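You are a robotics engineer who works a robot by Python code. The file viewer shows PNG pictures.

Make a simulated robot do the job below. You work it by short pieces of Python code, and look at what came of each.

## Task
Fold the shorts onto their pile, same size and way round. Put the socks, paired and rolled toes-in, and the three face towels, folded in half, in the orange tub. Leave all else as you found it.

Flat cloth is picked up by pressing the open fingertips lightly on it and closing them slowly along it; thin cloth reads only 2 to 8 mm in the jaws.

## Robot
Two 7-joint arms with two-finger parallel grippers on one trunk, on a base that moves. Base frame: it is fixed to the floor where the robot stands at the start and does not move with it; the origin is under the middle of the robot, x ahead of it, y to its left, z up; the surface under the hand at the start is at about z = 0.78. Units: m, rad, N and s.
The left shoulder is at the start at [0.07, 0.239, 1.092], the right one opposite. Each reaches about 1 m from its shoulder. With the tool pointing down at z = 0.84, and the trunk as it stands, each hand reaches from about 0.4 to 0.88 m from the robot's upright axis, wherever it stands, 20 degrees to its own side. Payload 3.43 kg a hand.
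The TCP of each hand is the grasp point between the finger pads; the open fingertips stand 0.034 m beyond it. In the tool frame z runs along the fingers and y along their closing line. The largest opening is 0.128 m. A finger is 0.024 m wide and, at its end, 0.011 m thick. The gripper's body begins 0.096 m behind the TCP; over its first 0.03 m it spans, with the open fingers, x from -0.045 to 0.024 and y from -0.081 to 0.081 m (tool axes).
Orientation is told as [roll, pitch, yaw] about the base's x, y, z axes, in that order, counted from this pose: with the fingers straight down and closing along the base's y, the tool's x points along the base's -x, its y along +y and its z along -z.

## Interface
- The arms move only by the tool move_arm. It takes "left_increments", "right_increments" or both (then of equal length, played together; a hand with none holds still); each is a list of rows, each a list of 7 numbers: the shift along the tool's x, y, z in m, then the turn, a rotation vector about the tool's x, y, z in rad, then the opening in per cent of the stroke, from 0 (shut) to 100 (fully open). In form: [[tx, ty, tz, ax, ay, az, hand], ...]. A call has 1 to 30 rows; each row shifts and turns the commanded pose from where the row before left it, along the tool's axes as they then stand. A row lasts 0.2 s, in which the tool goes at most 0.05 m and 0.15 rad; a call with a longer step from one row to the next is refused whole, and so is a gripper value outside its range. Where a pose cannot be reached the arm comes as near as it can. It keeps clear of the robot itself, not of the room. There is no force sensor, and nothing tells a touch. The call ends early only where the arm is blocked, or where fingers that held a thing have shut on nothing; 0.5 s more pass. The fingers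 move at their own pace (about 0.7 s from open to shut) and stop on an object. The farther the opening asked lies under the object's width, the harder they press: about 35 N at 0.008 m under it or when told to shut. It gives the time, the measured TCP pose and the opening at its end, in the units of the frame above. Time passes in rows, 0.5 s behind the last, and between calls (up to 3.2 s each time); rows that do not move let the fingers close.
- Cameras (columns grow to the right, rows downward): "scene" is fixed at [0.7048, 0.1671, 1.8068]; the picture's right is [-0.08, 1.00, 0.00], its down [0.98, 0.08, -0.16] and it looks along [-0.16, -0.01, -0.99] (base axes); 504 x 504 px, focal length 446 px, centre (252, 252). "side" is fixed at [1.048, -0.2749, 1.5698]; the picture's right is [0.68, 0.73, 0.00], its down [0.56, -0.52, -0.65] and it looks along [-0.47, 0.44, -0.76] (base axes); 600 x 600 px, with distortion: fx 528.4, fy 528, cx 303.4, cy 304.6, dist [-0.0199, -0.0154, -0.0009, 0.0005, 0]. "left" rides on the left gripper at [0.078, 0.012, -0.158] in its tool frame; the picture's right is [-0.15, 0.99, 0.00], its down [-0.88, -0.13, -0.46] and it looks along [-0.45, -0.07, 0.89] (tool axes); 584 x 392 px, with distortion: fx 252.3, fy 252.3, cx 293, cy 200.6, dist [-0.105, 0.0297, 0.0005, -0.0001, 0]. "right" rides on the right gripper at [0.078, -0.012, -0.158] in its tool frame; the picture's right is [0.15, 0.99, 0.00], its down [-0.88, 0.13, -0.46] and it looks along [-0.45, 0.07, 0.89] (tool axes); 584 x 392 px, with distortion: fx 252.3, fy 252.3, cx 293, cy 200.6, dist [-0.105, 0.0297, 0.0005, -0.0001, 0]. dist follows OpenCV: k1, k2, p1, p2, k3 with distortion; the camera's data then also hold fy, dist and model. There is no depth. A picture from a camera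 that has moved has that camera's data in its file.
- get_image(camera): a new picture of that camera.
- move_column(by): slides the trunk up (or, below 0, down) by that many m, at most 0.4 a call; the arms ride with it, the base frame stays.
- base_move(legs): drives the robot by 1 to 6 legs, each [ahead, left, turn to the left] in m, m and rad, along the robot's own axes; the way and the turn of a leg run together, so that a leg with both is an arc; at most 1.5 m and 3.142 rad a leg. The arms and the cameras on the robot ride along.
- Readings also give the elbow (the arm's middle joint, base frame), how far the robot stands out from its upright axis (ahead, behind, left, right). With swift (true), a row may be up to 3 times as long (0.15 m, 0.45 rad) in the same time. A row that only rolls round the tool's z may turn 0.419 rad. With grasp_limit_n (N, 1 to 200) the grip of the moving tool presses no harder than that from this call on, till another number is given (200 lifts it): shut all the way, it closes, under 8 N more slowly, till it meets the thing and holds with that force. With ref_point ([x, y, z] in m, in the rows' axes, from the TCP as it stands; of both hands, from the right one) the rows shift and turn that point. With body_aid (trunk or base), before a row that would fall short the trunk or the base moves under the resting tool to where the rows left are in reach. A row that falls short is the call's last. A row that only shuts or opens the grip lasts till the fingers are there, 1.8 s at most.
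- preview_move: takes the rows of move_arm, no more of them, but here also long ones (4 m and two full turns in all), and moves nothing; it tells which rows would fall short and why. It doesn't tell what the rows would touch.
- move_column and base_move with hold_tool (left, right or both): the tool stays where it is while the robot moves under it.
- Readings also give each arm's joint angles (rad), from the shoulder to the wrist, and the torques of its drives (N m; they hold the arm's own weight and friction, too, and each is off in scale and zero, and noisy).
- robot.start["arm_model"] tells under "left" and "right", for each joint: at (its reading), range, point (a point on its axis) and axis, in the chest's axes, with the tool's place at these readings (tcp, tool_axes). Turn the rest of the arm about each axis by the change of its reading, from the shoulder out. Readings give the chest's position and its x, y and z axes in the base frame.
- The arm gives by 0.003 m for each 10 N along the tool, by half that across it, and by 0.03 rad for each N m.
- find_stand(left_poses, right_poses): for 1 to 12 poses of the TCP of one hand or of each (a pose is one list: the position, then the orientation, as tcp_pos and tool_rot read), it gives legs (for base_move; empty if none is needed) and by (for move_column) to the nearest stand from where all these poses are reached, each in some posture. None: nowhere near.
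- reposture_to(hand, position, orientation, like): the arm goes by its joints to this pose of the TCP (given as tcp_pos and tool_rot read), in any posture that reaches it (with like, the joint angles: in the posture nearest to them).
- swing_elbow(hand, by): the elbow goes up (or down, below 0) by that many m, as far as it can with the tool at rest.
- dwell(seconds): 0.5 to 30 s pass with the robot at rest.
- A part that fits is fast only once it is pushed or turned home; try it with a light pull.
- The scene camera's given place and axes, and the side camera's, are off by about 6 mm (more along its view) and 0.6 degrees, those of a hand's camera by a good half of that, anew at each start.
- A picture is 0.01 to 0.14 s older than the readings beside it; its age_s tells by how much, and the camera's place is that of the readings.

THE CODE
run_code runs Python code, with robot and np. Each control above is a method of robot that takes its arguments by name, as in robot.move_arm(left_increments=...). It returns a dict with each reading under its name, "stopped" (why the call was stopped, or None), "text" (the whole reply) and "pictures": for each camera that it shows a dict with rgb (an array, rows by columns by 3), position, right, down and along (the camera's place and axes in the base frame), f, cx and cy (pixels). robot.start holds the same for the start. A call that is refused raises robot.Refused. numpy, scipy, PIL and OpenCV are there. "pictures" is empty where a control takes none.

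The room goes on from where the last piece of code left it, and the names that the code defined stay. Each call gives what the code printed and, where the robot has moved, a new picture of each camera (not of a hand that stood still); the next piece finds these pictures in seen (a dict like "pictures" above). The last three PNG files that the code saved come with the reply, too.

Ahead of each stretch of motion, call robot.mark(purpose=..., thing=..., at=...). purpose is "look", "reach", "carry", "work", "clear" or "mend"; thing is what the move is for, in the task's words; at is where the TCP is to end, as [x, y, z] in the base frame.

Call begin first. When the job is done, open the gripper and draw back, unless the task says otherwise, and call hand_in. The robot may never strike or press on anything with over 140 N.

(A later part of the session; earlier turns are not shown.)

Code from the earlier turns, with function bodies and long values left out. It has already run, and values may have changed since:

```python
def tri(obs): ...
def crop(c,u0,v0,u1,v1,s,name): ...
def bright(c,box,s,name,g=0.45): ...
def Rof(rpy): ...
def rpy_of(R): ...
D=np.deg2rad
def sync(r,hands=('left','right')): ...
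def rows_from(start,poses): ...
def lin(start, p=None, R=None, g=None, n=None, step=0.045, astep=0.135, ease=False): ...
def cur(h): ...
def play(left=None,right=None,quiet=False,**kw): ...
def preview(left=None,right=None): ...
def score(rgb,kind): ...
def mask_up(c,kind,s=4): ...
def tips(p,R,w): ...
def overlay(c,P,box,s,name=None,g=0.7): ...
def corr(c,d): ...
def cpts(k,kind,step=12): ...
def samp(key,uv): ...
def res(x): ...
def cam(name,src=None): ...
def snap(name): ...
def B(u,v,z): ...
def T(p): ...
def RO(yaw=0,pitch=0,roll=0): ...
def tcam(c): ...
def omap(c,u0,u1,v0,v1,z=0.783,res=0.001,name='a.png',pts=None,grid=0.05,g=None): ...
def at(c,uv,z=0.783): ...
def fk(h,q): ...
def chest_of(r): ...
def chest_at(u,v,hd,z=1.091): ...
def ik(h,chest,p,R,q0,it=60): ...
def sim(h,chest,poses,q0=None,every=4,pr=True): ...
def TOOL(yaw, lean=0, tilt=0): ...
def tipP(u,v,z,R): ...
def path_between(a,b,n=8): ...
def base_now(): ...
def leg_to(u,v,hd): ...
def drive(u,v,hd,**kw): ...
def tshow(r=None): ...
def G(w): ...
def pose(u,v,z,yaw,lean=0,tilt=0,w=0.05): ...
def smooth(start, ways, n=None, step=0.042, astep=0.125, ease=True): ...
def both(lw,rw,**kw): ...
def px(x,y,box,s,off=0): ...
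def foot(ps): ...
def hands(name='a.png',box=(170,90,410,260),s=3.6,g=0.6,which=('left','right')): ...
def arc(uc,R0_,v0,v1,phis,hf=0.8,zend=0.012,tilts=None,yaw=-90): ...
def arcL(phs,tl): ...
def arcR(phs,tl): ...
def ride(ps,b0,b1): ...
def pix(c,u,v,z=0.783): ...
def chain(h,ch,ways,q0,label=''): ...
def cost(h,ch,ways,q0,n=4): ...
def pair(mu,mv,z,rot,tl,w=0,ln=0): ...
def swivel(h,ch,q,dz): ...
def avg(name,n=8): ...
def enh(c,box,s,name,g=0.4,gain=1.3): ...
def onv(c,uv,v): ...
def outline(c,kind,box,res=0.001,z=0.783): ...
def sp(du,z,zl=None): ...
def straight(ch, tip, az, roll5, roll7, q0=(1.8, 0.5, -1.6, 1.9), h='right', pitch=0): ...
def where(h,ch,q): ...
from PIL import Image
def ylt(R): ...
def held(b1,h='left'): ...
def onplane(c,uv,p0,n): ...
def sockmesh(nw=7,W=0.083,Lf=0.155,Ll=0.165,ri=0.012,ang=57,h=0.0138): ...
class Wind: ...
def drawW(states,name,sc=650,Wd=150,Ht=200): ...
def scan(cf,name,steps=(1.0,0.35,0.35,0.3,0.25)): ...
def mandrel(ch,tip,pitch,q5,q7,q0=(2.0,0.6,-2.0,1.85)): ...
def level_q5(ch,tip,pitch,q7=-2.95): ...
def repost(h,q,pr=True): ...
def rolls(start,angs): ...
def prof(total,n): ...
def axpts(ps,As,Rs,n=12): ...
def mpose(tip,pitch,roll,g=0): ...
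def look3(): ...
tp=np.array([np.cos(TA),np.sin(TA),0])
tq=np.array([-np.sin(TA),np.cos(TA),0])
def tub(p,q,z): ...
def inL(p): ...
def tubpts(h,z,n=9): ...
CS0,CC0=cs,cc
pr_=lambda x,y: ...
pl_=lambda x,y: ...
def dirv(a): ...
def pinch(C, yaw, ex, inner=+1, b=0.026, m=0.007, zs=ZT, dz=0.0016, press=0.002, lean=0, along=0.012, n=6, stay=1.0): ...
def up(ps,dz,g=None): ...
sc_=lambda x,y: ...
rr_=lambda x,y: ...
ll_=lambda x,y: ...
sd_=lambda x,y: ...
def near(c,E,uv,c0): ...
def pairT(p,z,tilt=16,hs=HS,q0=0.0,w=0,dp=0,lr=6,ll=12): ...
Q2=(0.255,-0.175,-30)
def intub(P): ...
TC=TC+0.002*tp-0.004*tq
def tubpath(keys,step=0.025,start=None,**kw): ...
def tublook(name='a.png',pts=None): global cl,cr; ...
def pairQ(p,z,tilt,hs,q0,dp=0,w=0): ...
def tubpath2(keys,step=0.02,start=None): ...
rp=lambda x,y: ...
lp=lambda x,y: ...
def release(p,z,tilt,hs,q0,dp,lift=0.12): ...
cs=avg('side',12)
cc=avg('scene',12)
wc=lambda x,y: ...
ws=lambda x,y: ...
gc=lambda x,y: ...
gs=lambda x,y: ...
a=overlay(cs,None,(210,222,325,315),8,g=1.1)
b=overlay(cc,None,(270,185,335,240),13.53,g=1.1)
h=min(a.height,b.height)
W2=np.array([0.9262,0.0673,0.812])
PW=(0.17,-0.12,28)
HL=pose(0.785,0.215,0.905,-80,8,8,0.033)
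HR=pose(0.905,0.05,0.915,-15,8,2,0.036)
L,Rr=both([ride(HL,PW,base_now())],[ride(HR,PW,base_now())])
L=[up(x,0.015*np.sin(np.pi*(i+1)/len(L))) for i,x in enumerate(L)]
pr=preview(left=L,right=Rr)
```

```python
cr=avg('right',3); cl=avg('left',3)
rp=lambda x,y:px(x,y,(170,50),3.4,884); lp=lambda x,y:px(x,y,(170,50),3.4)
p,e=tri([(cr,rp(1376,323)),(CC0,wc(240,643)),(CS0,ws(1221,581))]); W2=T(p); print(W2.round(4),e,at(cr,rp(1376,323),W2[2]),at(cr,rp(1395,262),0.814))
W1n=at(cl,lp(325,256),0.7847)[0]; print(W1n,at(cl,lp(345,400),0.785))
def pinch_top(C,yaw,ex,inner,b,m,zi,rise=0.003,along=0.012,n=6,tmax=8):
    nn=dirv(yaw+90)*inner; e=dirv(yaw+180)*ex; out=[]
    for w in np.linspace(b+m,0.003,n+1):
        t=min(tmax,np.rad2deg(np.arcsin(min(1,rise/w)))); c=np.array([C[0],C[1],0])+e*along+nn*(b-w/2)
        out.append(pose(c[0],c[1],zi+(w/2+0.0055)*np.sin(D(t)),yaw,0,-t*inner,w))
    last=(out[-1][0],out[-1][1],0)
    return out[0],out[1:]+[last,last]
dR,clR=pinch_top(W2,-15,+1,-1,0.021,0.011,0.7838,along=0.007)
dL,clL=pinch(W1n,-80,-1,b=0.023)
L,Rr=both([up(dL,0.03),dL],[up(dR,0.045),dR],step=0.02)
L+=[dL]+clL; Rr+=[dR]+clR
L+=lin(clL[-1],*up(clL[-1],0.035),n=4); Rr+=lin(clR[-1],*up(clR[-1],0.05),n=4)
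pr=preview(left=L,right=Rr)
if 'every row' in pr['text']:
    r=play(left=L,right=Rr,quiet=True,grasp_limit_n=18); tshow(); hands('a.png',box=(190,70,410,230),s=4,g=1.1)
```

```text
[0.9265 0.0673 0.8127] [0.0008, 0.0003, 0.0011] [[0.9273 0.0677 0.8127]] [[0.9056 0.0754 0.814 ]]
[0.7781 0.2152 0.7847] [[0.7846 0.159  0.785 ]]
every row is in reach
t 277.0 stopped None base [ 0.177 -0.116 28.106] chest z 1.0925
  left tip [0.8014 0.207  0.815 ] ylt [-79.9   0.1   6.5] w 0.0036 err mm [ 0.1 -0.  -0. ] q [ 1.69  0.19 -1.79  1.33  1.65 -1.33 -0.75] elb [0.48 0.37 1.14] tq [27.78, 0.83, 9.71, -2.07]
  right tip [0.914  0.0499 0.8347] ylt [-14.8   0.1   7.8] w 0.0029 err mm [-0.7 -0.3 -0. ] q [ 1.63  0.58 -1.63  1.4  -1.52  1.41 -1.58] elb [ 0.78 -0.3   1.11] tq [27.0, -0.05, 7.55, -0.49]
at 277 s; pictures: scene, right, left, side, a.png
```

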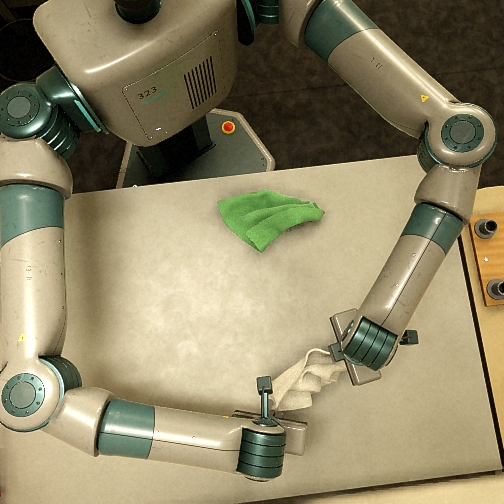

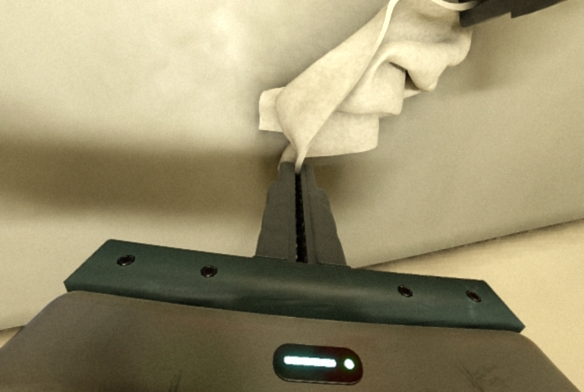

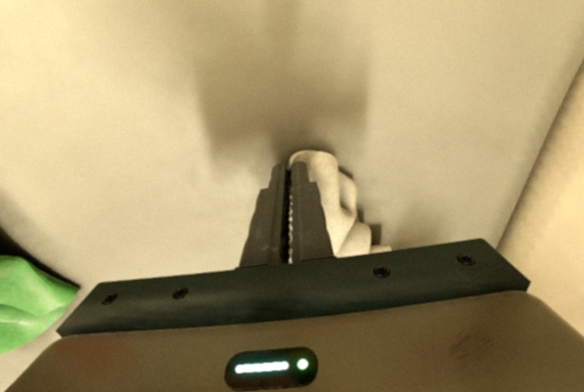

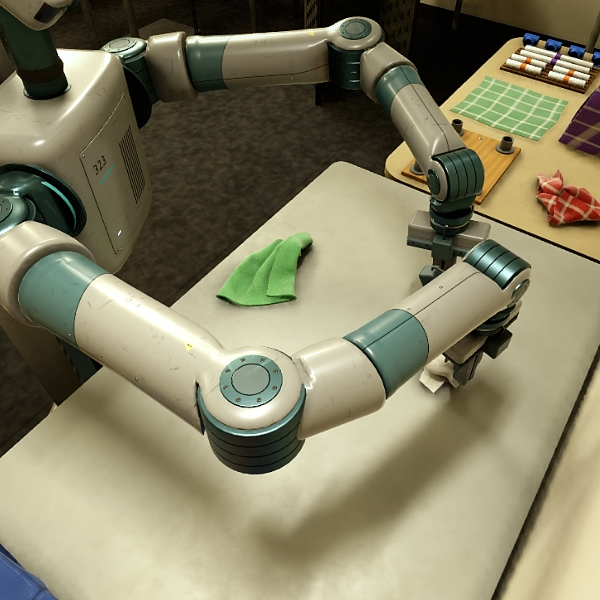

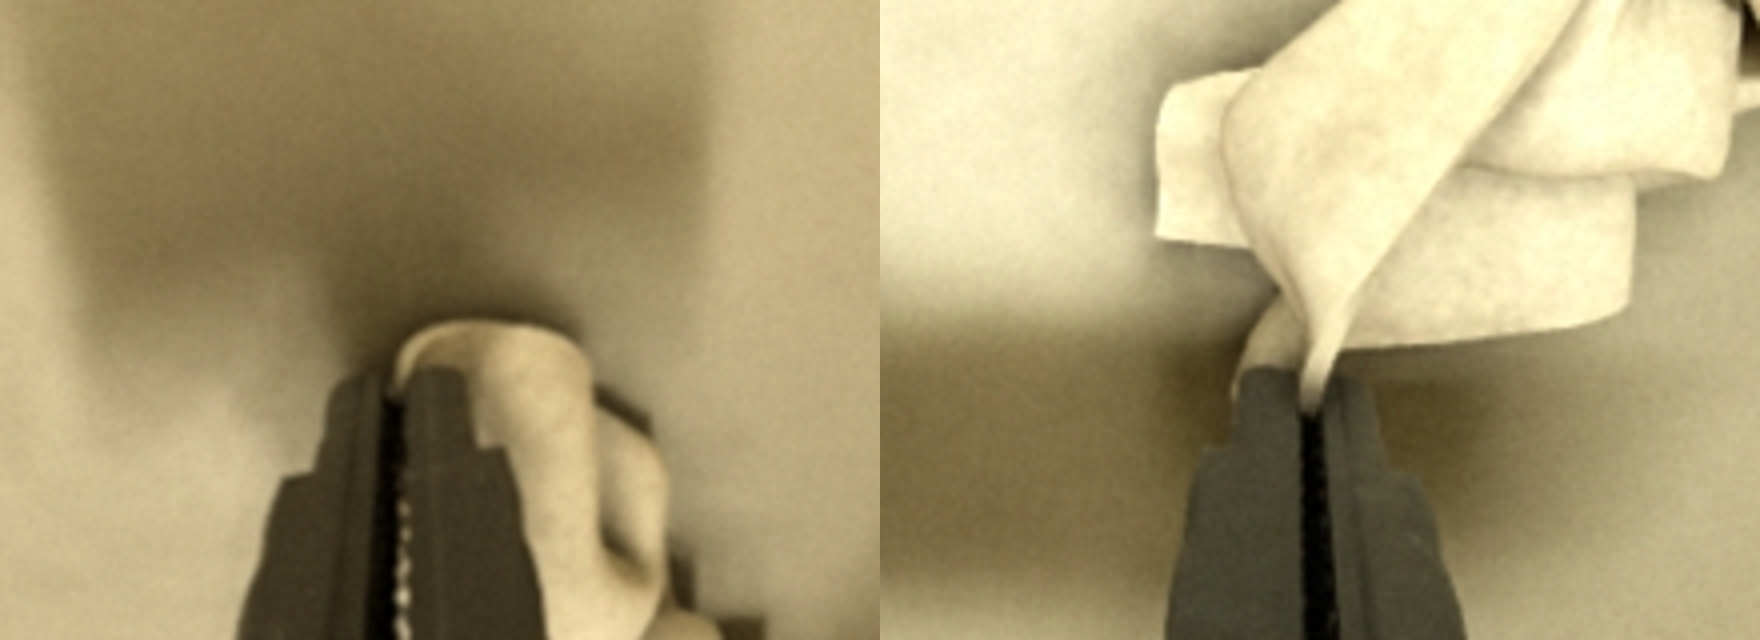

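```python
def tipof(ps): return T(ps[0]+ps[1][:,2]*0.034)
a,b=pairT(-0.10,1.115,22,q0=0.05,hs=0.103)
a0,b0_=ride(a,Q2,base_now()),ride(b,Q2,base_now()); print(tipof(a0).round(3),tipof(b0_).round(3))
robot.mark(purpose='work',thing='white face towel (spreading)',at=list(map(float,b0_[0])))
L,Rr=both([pose(0.795,0.195,0.94,-60,6,12,0),a0],[pose(0.928,0.05,0.945,-22,0,14,0),b0_],step=0.033)
print([round(float(np.linalg.norm(tipof(l)-tipof(r_))),3) for l,r_ in zip(L,Rr)])
pr=preview(left=L,right=Rr)
if 'every row' in pr['text']:
    r=play(left=L,right=Rr,quiet=True); tshow(); hands('b.png',box=(150,0,440,270),s=3,g=1.0)
```

```text
[0.797 0.115 1.115] [0.983 0.027 1.115]
[0.195, 0.196, 0.197, 0.197, 0.198, 0.198, 0.199, 0.2, 0.201, 0.203, 0.205, 0.206]
every row is in reach
t 280.9 stopped None base [ 0.177 -0.116 28.106] chest z 1.0919
  left tip [0.7968 0.1148 1.1151] ylt [-25.6  11.8  22.1] w 0.0027 err mm [-0.4 -0.2  0.1] q [ 2.18  0.02 -1.7   1.35  1.75 -1.56  0.4 ] elb [0.45 0.27 1.33] tq [22.99, 5.66, 8.26, -5.64]
  right tip [0.9825 0.0272 1.1154] ylt [-25.5   6.2  21.8] w 0.0029 err mm [-1.   0.7  0.4] q [ 1.96  0.59 -1.5   1.21 -1.47  1.57 -1.59] elb [ 0.75 -0.32  1.24] tq [25.93, -2.77, 6.36, -0.86]
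at 281 s; pictures: scene, right, left, side, b.png
```

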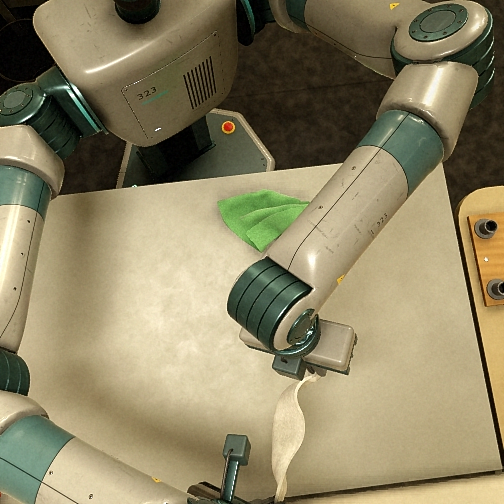

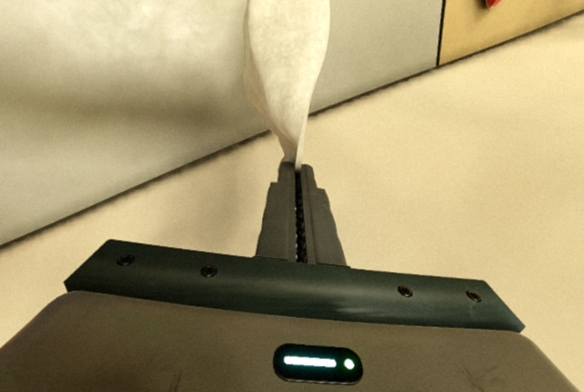

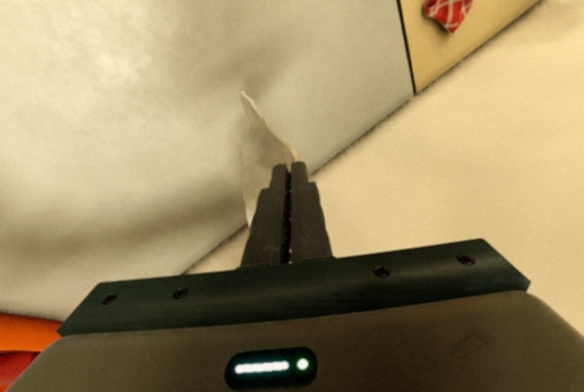

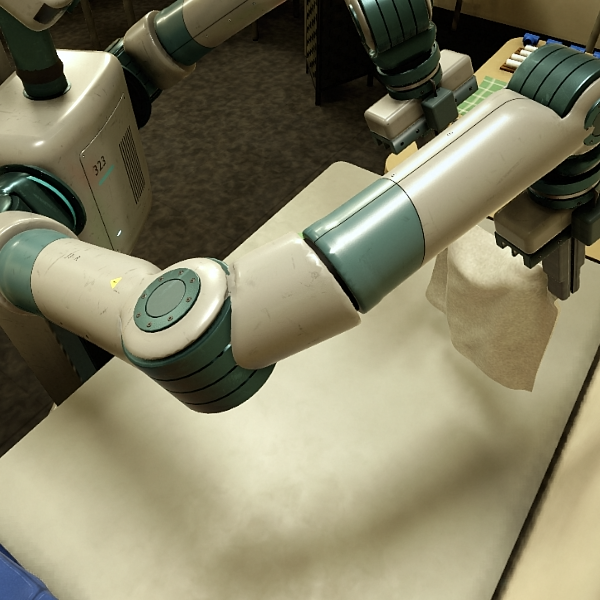

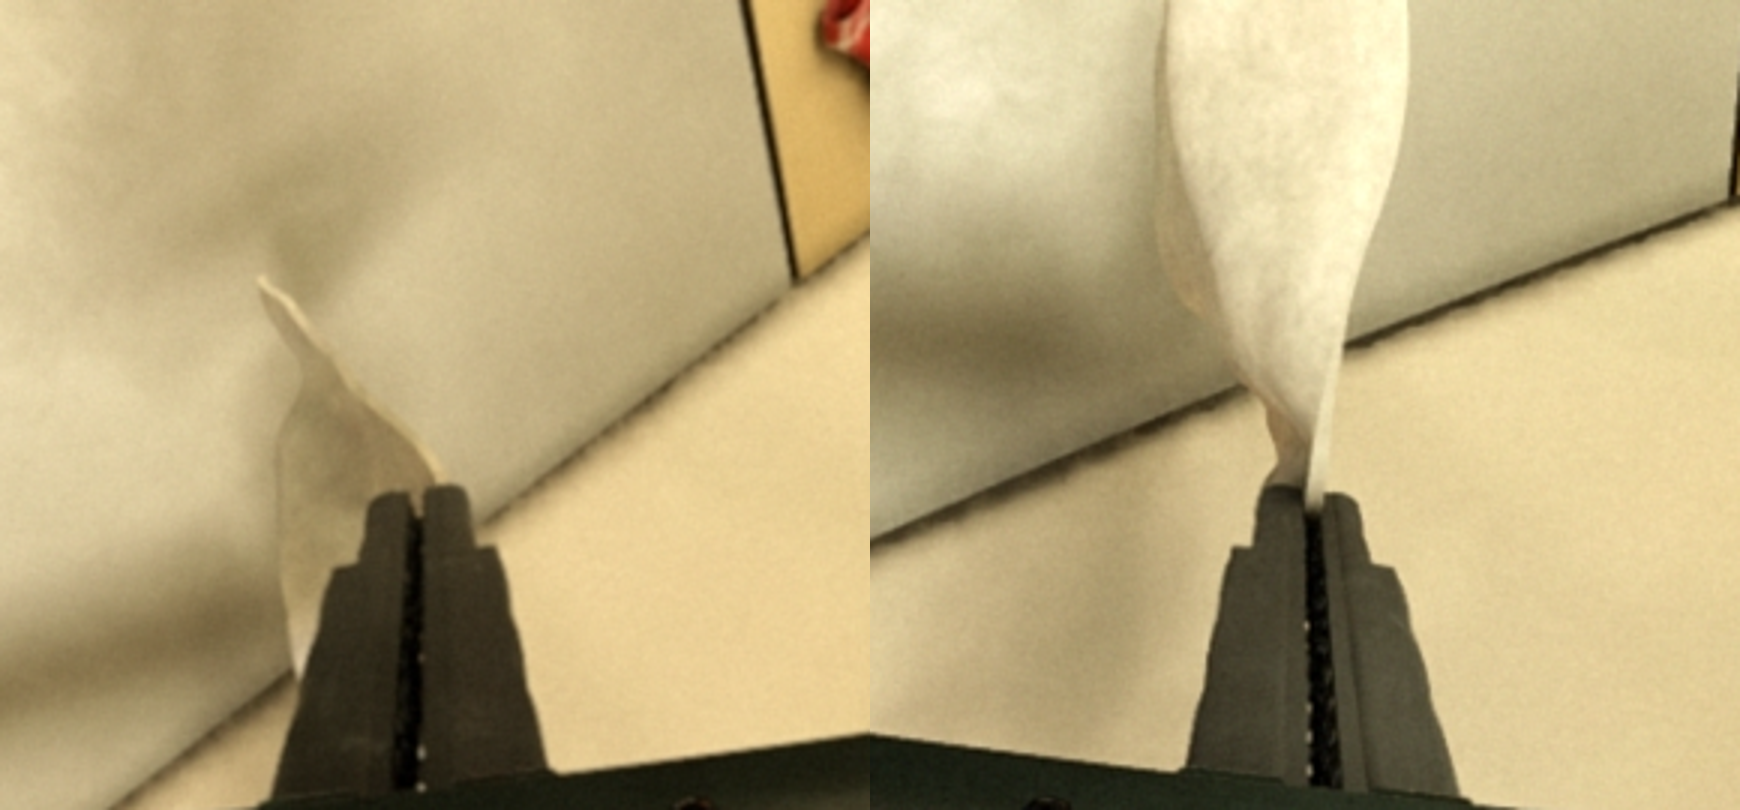

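```python
cs=avg('side',3); cc=avg('scene',3); cr=avg('right',3); cl=avg('left',3)
a=overlay(cc,None,(255,365,335,504),6,g=1.3); b=overlay(cs,None,(415,205,585,400),4.277,g=1.0)
h=min(a.height,b.height); Image.fromarray(np.hstack([np.array(x)[:h] for x in (a,b)])).save('a.png')
a=overlay(cl,None,(225,80,325,200),6,g=1.2); b=overlay(cr,None,(230,60,350,180),6,g=1.4)
Image.fromarray(np.hstack([a,b])).save('b.png')
```

```text
at 284 s; pictures: a.png, b.png
```

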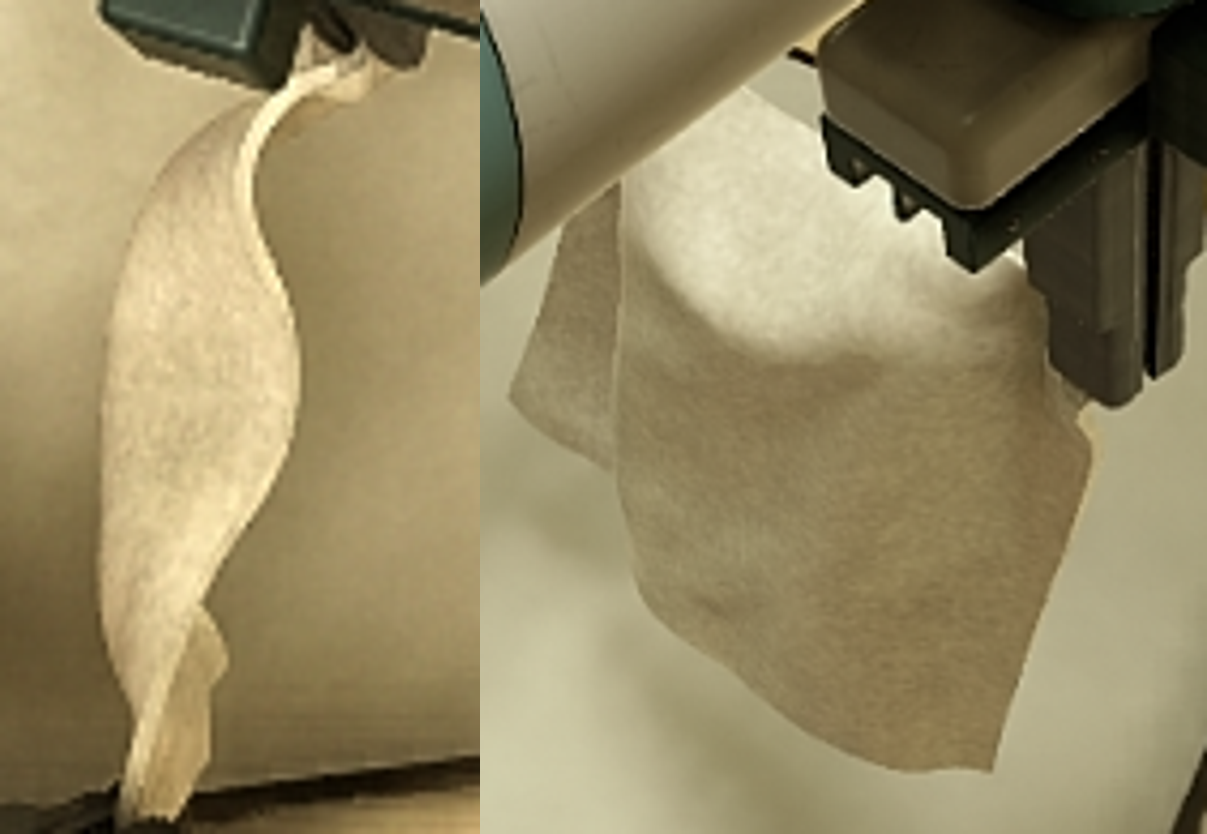

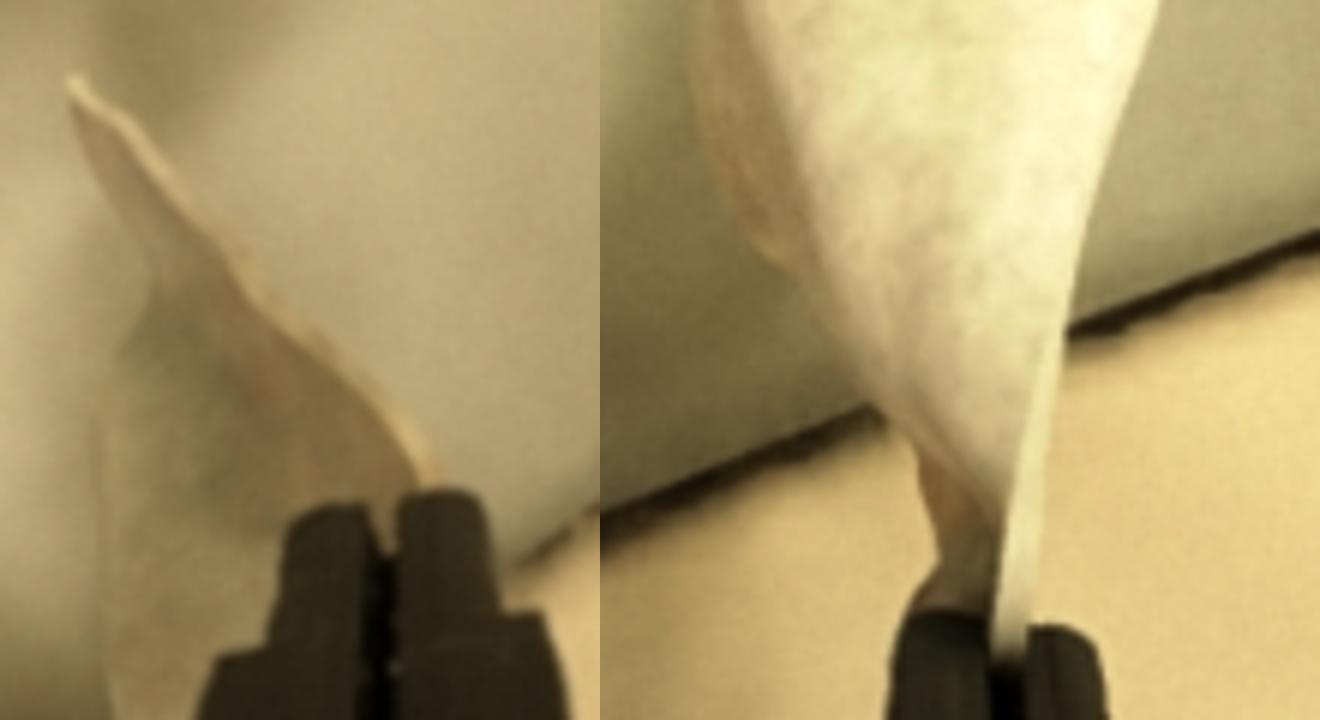

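```python
sc_=lambda x,y:px(x,y,(255,365),6); sd_=lambda x,y:px(x,y,(415,205),4.277,480); ll_=lambda x,y:px(x,y,(225,80),6); rr_=lambda x,y:px(x,y,(230,60),6,600)
p,e=tri([(cs,sd_(510,399)),(cl,ll_(70,78))]); BL=T(p); print('BL',BL.round(4),e)
p,e=tri([(cs,sd_(993,772)),(cr,rr_(755,248))]); BR=T(p); print('BR',BR.round(4),e, np.linalg.norm(BR-BL))
E=[(125,820),(150,710),(195,600),(255,505),(292,430),(298,350),(275,275),(245,215),(245,150),(275,100),(330,70)]
for z in (1.10,1.115):
    pts=np.array([at(cc,sc_(*x),z)[0] for x in E]); tl,tr_=tipof(cur('left')),tipof(cur('right'))
    full=np.vstack([tr_[:2],pts[:,:2],tl[:2]]); print(z,pts[0],pts[-1],np.linalg.norm(np.diff(full,axis=0),axis=1).sum().round(4))
```

```text
BL [0.7892 0.1325 0.8734] [0.0007, 0.0007]
BR [1.0015 0.0562 0.8837] [0.0129, 0.0129] 0.225824823452244
1.1 [0.9779 0.0273 1.1   ] [0.8103 0.1002 1.1   ] 0.2236
1.115 [0.9724 0.0271 1.115 ] [0.8085 0.0985 1.115 ] 0.225
at 284 s; pictures: none, as the robot has not moved
```

```python
robot.mark(purpose='carry',thing='white face towel',at=list(map(float,pairT(-0.11,1.06)[1][0])))
r=drive(*Q2); tshow()
L,Rr=tubpath2([(-0.102,1.112,22,0.109,0.012,0),(-0.108,1.085,21,0.113,-0.008,0),(-0.112,1.052,20,0.113,-0.008,0)],step=0.018)
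pr=preview(left=L,right=Rr)
if 'every row' in pr['text']:
    r=play(left=L,right=Rr,quiet=True); tshow(); tublook(pts=tubpts(0.155,0.858))
```

```text
base [  0.253  -0.181 -30.565] stopped None
t 287.6 stopped None base [  0.253  -0.181 -30.565] chest z 1.0919
  left tip [ 0.7761 -0.5872  1.1151] ylt [-84.1  11.9  22.2] w 0.0026 err mm [0. 0. 0.] q [ 2.18  0.02 -1.7   1.35  1.75 -1.56  0.41] elb [ 0.73 -0.21  1.33] tq [22.0, 5.26, 7.77, -5.46]
  right tip [ 0.7982 -0.792   1.1153] ylt [-84.1   6.1  22.2] w 0.0029 err mm [0. 0. 0.] q [ 1.96  0.6  -1.5   1.21 -1.47  1.56 -1.59] elb [ 0.38 -0.78  1.24] tq [24.99, -2.43, 6.3, -1.46]
every row is in reach
t 289.5 stopped None base [  0.253  -0.181 -30.565] chest z 1.0918
  left tip [ 0.773  -0.6285  1.0524] ylt [-83.6  12.2  20. ] w 0.0026 err mm [0.7 0.7 0.3] q [ 2.08 -0.06 -1.74  1.29  1.71 -1.48  0.43] elb [ 0.73 -0.25  1.3 ] tq [23.33, 5.98, 8.19, -4.5]
  right tip [ 0.7979 -0.8538  1.0519] ylt [-83.3   6.1  20. ] w 0.0029 err mm [ 0.  -0.2 -0.1] q [ 1.87  0.62 -1.52  1.1  -1.5   1.52 -1.74] elb [ 0.38 -0.79  1.2 ] tq [26.14, -2.15, 5.94, -0.7]
at 290 s; pictures: scene, right, left, side, a.png
```

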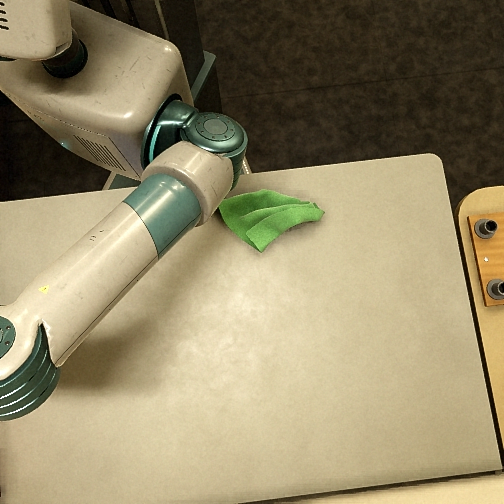

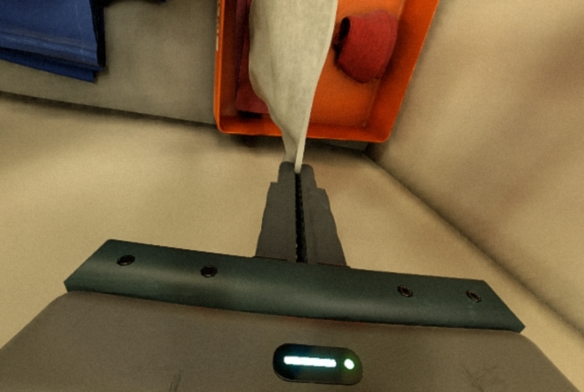

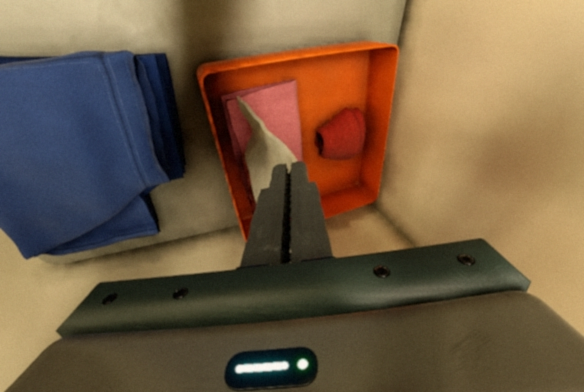

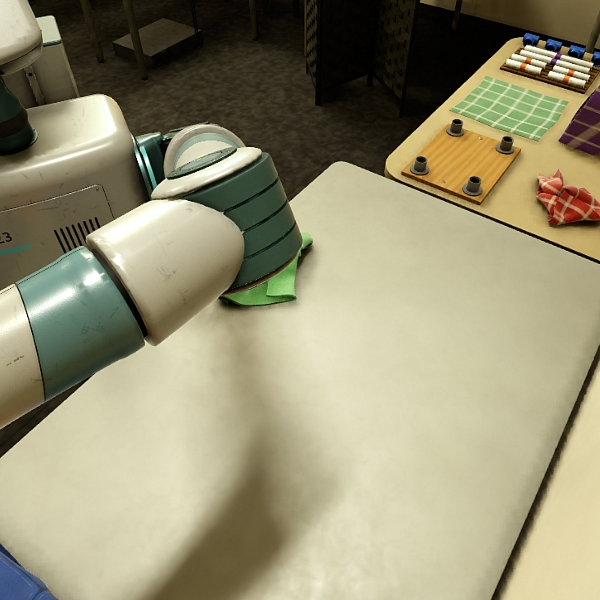

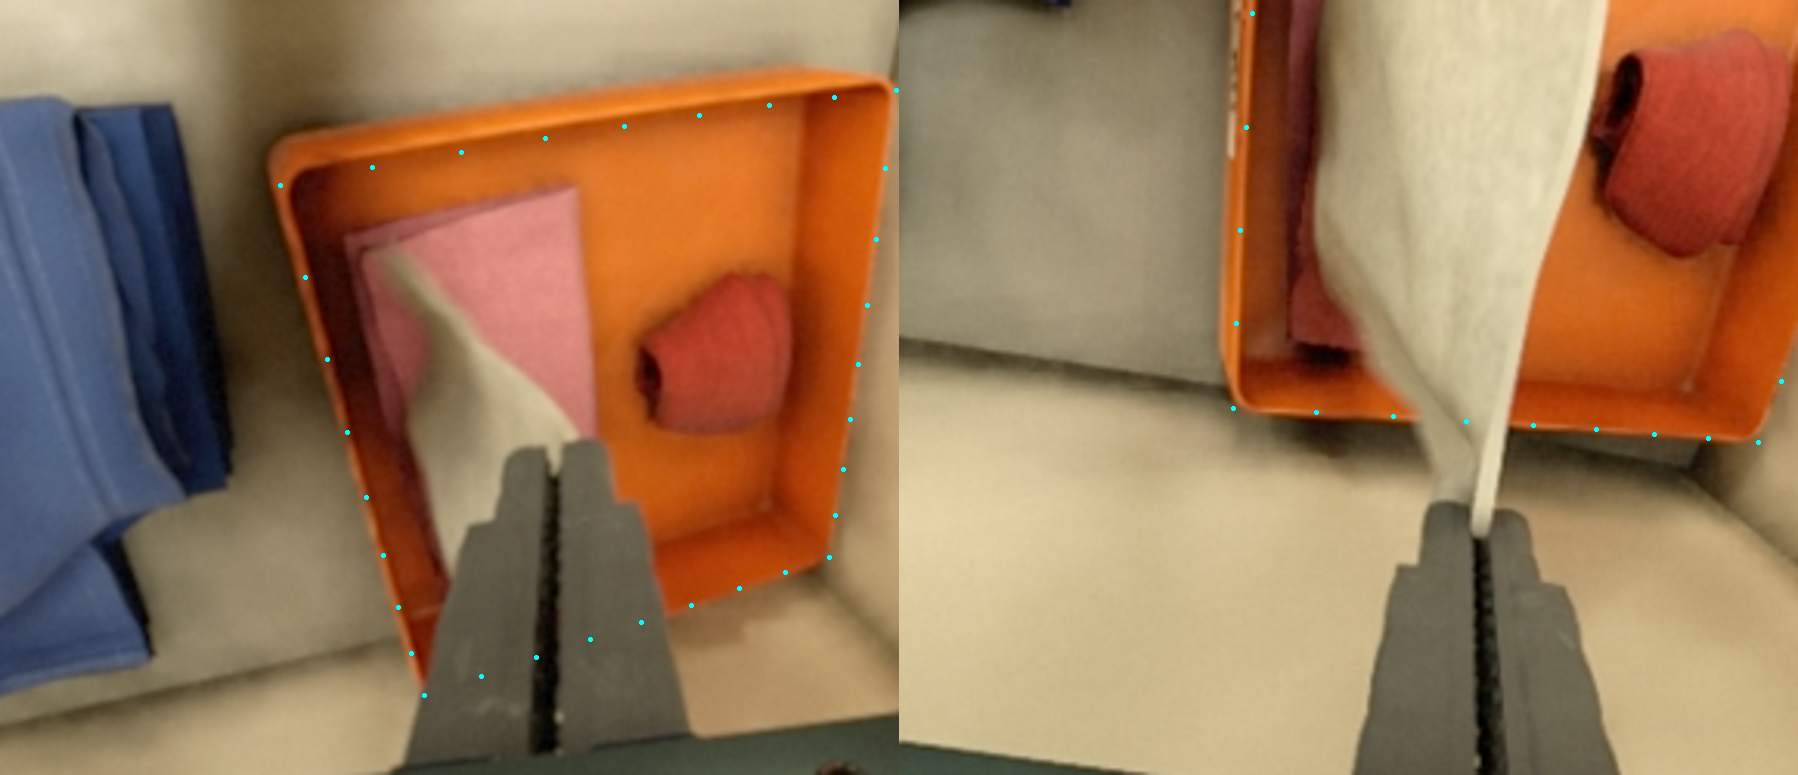

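```python
TC=TC+0.004*tq-0.001*tp
robot.mark(purpose='work',thing='white face towel (folding in the tub)',at=list(map(float,pairT(-0.10,0.80)[1][0])))
h_=0.1155;q_=-0.011
L,Rr=tubpath2([(-0.113,1.041,20,h_,q_,0),(-0.098,1.026,20,h_,q_,0),(-0.065,0.998,20,h_,q_,0),(-0.02,0.957,21,h_,q_,0),(0.028,0.911,22,h_,q_,0)],step=0.018)
pr=preview(left=L,right=Rr)
if 'every row' in pr['text']:
    r=play(left=L,right=Rr,quiet=True); tshow(); tublook()
```

```text
every row is in reach
t 294.4 stopped None base [  0.253  -0.181 -30.565] chest z 1.0915
  left tip [ 0.9102 -0.6104  0.911 ] ylt [-83.7  12.1  21.9] w 0.0026 err mm [ 0.2 -0.4 -0. ] q [ 1.86  0.04 -1.89  1.21  1.52 -1.28  0.3 ] elb [ 0.79 -0.23  1.2 ] tq [26.83, 2.02, 8.59, -3.84]
  right tip [ 0.9364 -0.8394  0.9113] ylt [-83.3   6.2  21.7] w 0.0029 err mm [0.4 0.1 0.3] q [ 1.66  0.26 -1.52  0.53 -1.55  1.28 -1.97] elb [ 0.51 -0.7   1.13] tq [31.05, 0.81, 3.46, 0.19]
at 294 s; pictures: scene, right, left, side, a.png
```

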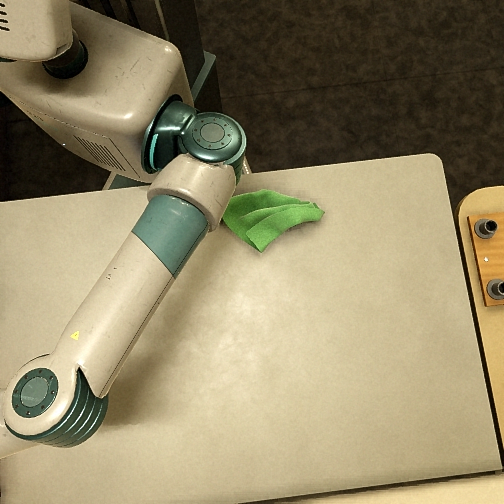

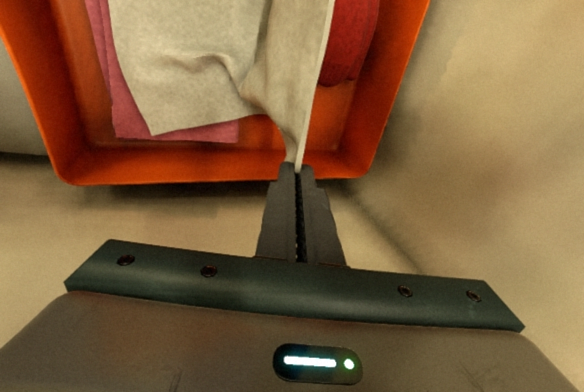

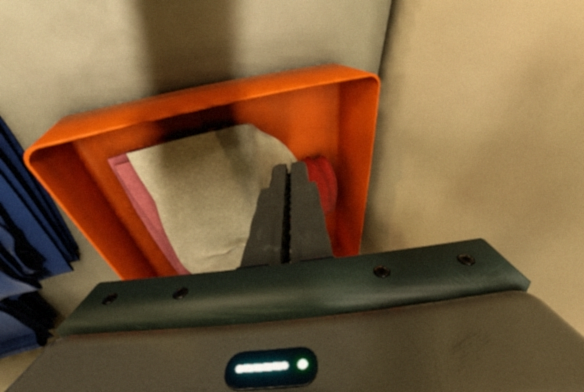

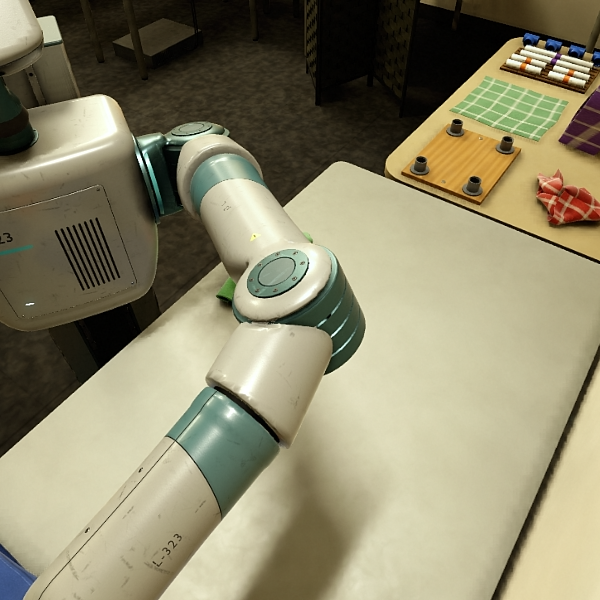

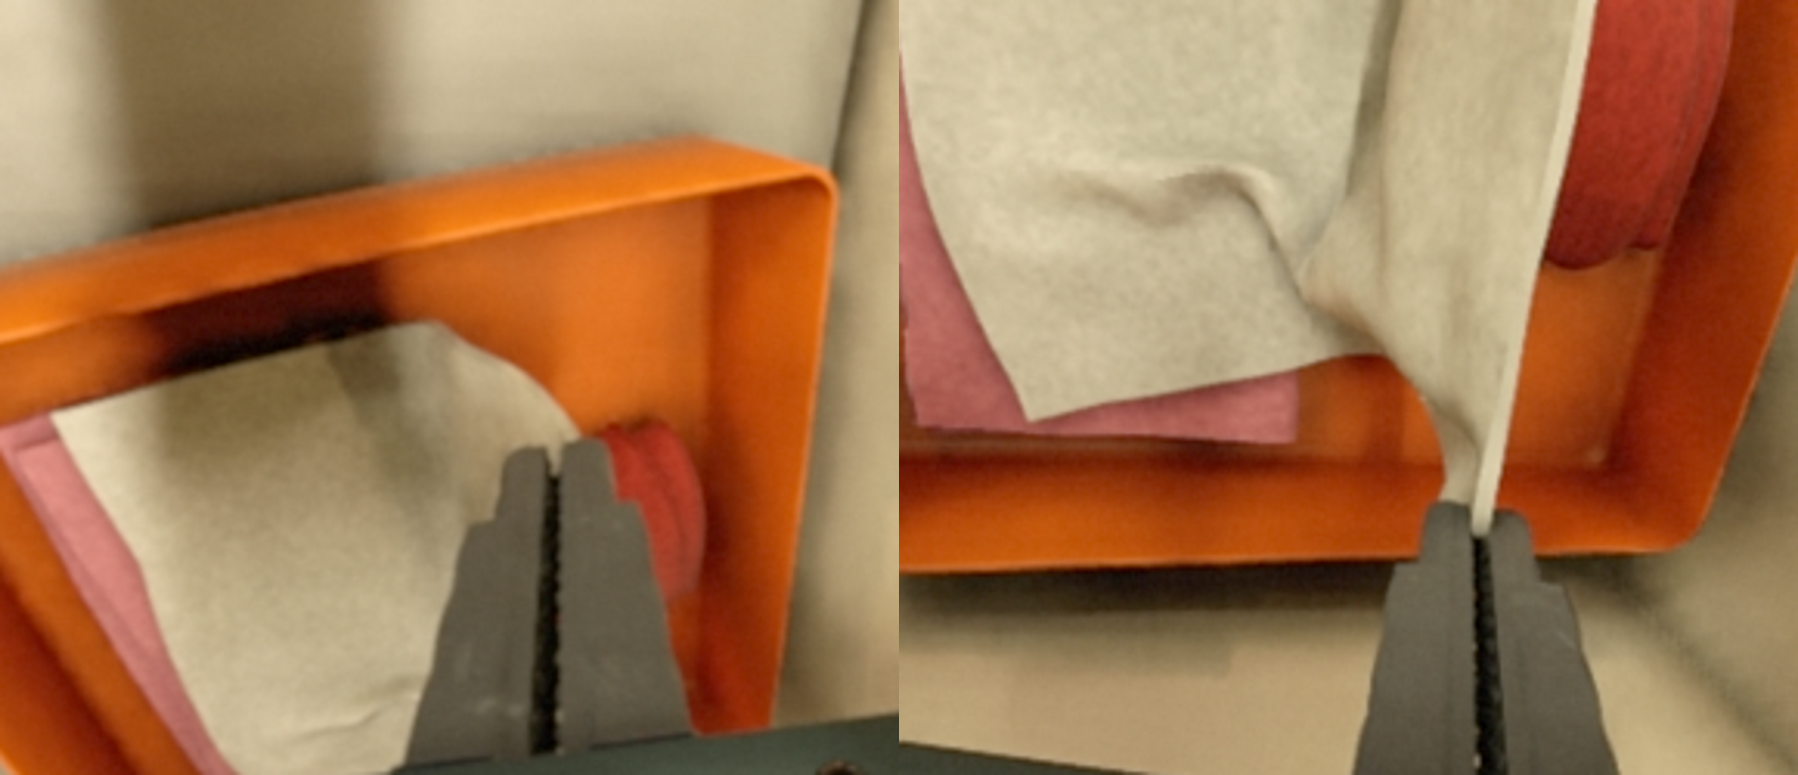

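```python
rp=lambda x,y:px(x,y,(110,0),3.1,899); lp=lambda x,y:px(x,y,(110,20),3.1)
print('R',[intub(at(cr,rp(*x),0.792)) for x in [(1030,420),(975,305),(935,215),(905,100),(1200,385),(1370,352)]])
print('L',[intub(at(cl,lp(*x),0.792)) for x in [(48,412),(95,495),(140,570),(180,680),(225,760),(250,355),(420,322)]])
print('pink',[intub(at(cr,rp(*x),0.789)) for x in [(917,425),(1297,442)]])
p,e=tri([(cr,rp(1210,175)),(cl,lp(385,712))]); print('ridge',intub(T(p)),e)
```

```text
R [array([-0.0872, -0.1401,  0.792 ]), array([-0.1001, -0.1024,  0.792 ]), array([-0.1082, -0.0769,  0.792 ]), array([-0.1118, -0.0477,  0.792 ]), array([-0.0306, -0.1254,  0.792 ]), array([ 0.0301, -0.1092,  0.792 ])]
L [array([-0.1084,  0.1129,  0.792 ]), array([-0.1072,  0.0787,  0.792 ]), array([-0.1052,  0.0429,  0.792 ]), array([-0.1122, -0.0162,  0.792 ]), array([-0.1124, -0.0721,  0.792 ]), array([-0.0393,  0.1145,  0.792 ]), array([0.0225, 0.1115, 0.792 ])]
pink [array([-0.123 , -0.1439,  0.789 ]), array([ 0.0064, -0.1472,  0.789 ])]
ridge [-0.0325 -0.0546  0.8145] [0.0012, 0.0012]
at 294 s; pictures: none, as the robot has not moved
```

```python
robot.mark(purpose='mend',thing='white face towel (ridge in the lower half)',at=list(map(float,pairT(0.028,0.911)[1][0])))
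h_=0.1165;q_=-0.011
L,Rr=tubpath2([(-0.03,0.97,21,h_,q_,0),(-0.10,1.04,20,h_,q_,0.002),(-0.136,1.05,20,h_,q_,0.005)],step=0.028)
L+=[L[-1]]*3; Rr+=[Rr[-1]]*3
pr=preview(left=L,right=Rr)
if 'every row' in pr['text']:
    r=play(left=L,right=Rr,quiet=True); tshow(); tublook()
```

```text
every row is in reach
t 298.0 stopped None base [  0.253  -0.181 -30.565] chest z 1.092
  left tip [ 0.7523 -0.6275  1.05  ] ylt [-83.7  11.8  20. ] w 0.0026 err mm [ 0.4 -0.7  0. ] q [ 2.09 -0.07 -1.72  1.32  1.71 -1.49  0.48] elb [ 0.72 -0.25  1.3 ] tq [23.35, 6.31, 8.33, -4.52]
  right tip [ 0.7683 -0.8596  1.0498] ylt [-83.2   5.8  20. ] w 0.0029 err mm [-0.  -0.3 -0.2] q [ 1.87  0.7  -1.5   1.2  -1.5   1.53 -1.72] elb [ 0.35 -0.81  1.2 ] tq [24.86, -2.97, 6.02, -1.12]
at 298 s; pictures: scene, right, left, side, a.png
```

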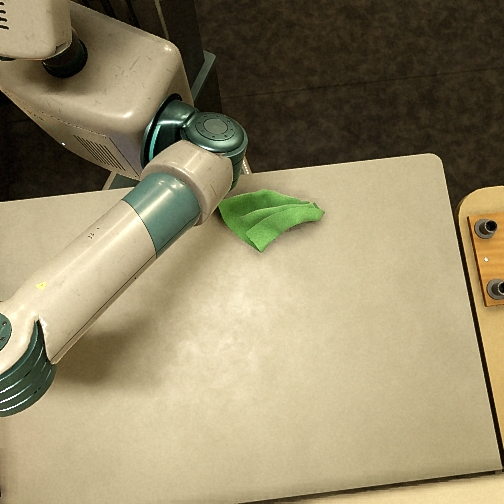

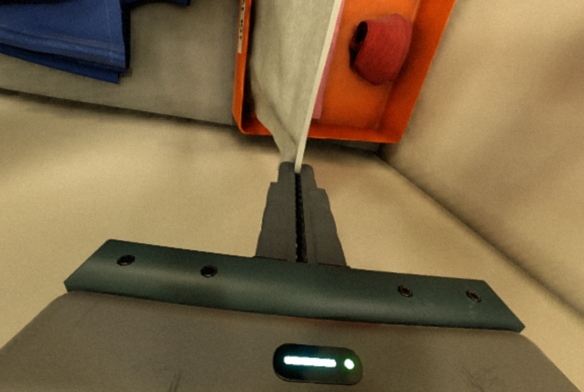

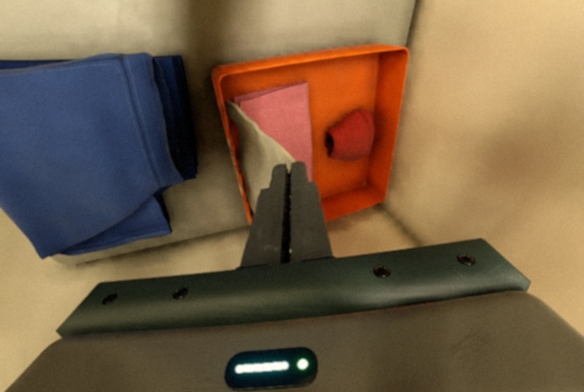

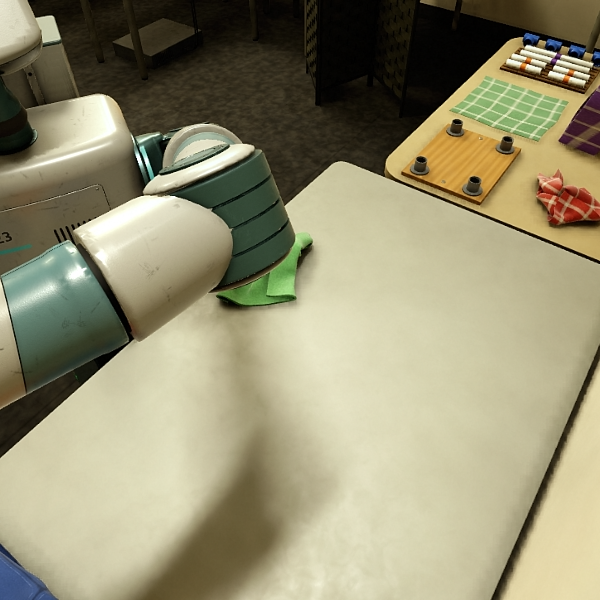

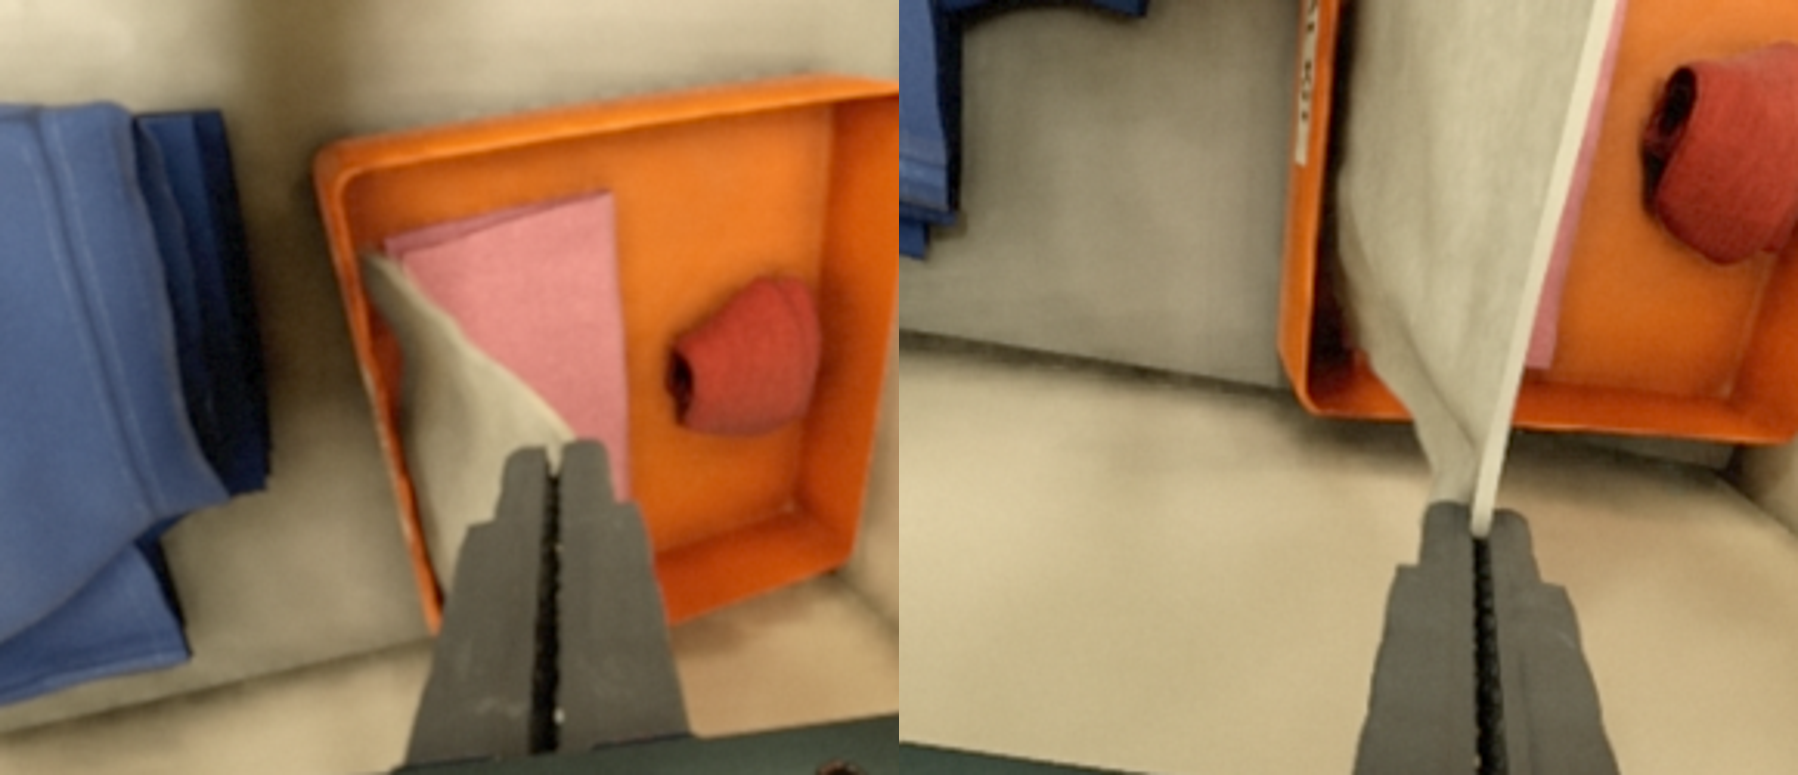

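```python
L,Rr=tubpath2([(-0.134,1.034,20,h_,q_,0.005),(-0.118,1.024,20,h_,q_,0.004),(-0.086,1.020,20,h_,q_,0.001),(-0.05,0.990,20,h_,q_,0),(-0.01,0.952,21,h_,q_,0),(0.028,0.913,22,h_,q_,0)],step=0.016)
pr=preview(left=L,right=Rr)
if 'every row' in pr['text']:
    r=play(left=L,right=Rr,quiet=True); tshow(); tublook()
```

```text
every row is in reach
t 305.7 stopped None base [  0.253  -0.181 -30.565] chest z 1.0918
  left tip [ 0.9103 -0.6084  0.9127] ylt [-83.4  11.8  21.9] w 0.0026 err mm [ 0.5  0.3 -0.2] q [ 1.86  0.04 -1.88  1.21  1.52 -1.29  0.3 ] elb [ 0.79 -0.23  1.2 ] tq [27.44, 2.48, 8.31, -3.95]
  right tip [ 0.9364 -0.8408  0.9131] ylt [-83.3   6.2  21.9] w 0.0029 err mm [ 0.2 -0.3  0.1] q [ 1.66  0.26 -1.51  0.53 -1.56  1.29 -1.98] elb [ 0.51 -0.7   1.13] tq [31.05, 0.73, 3.25, 0.5]
at 306 s; pictures: scene, right, left, side, a.png
```

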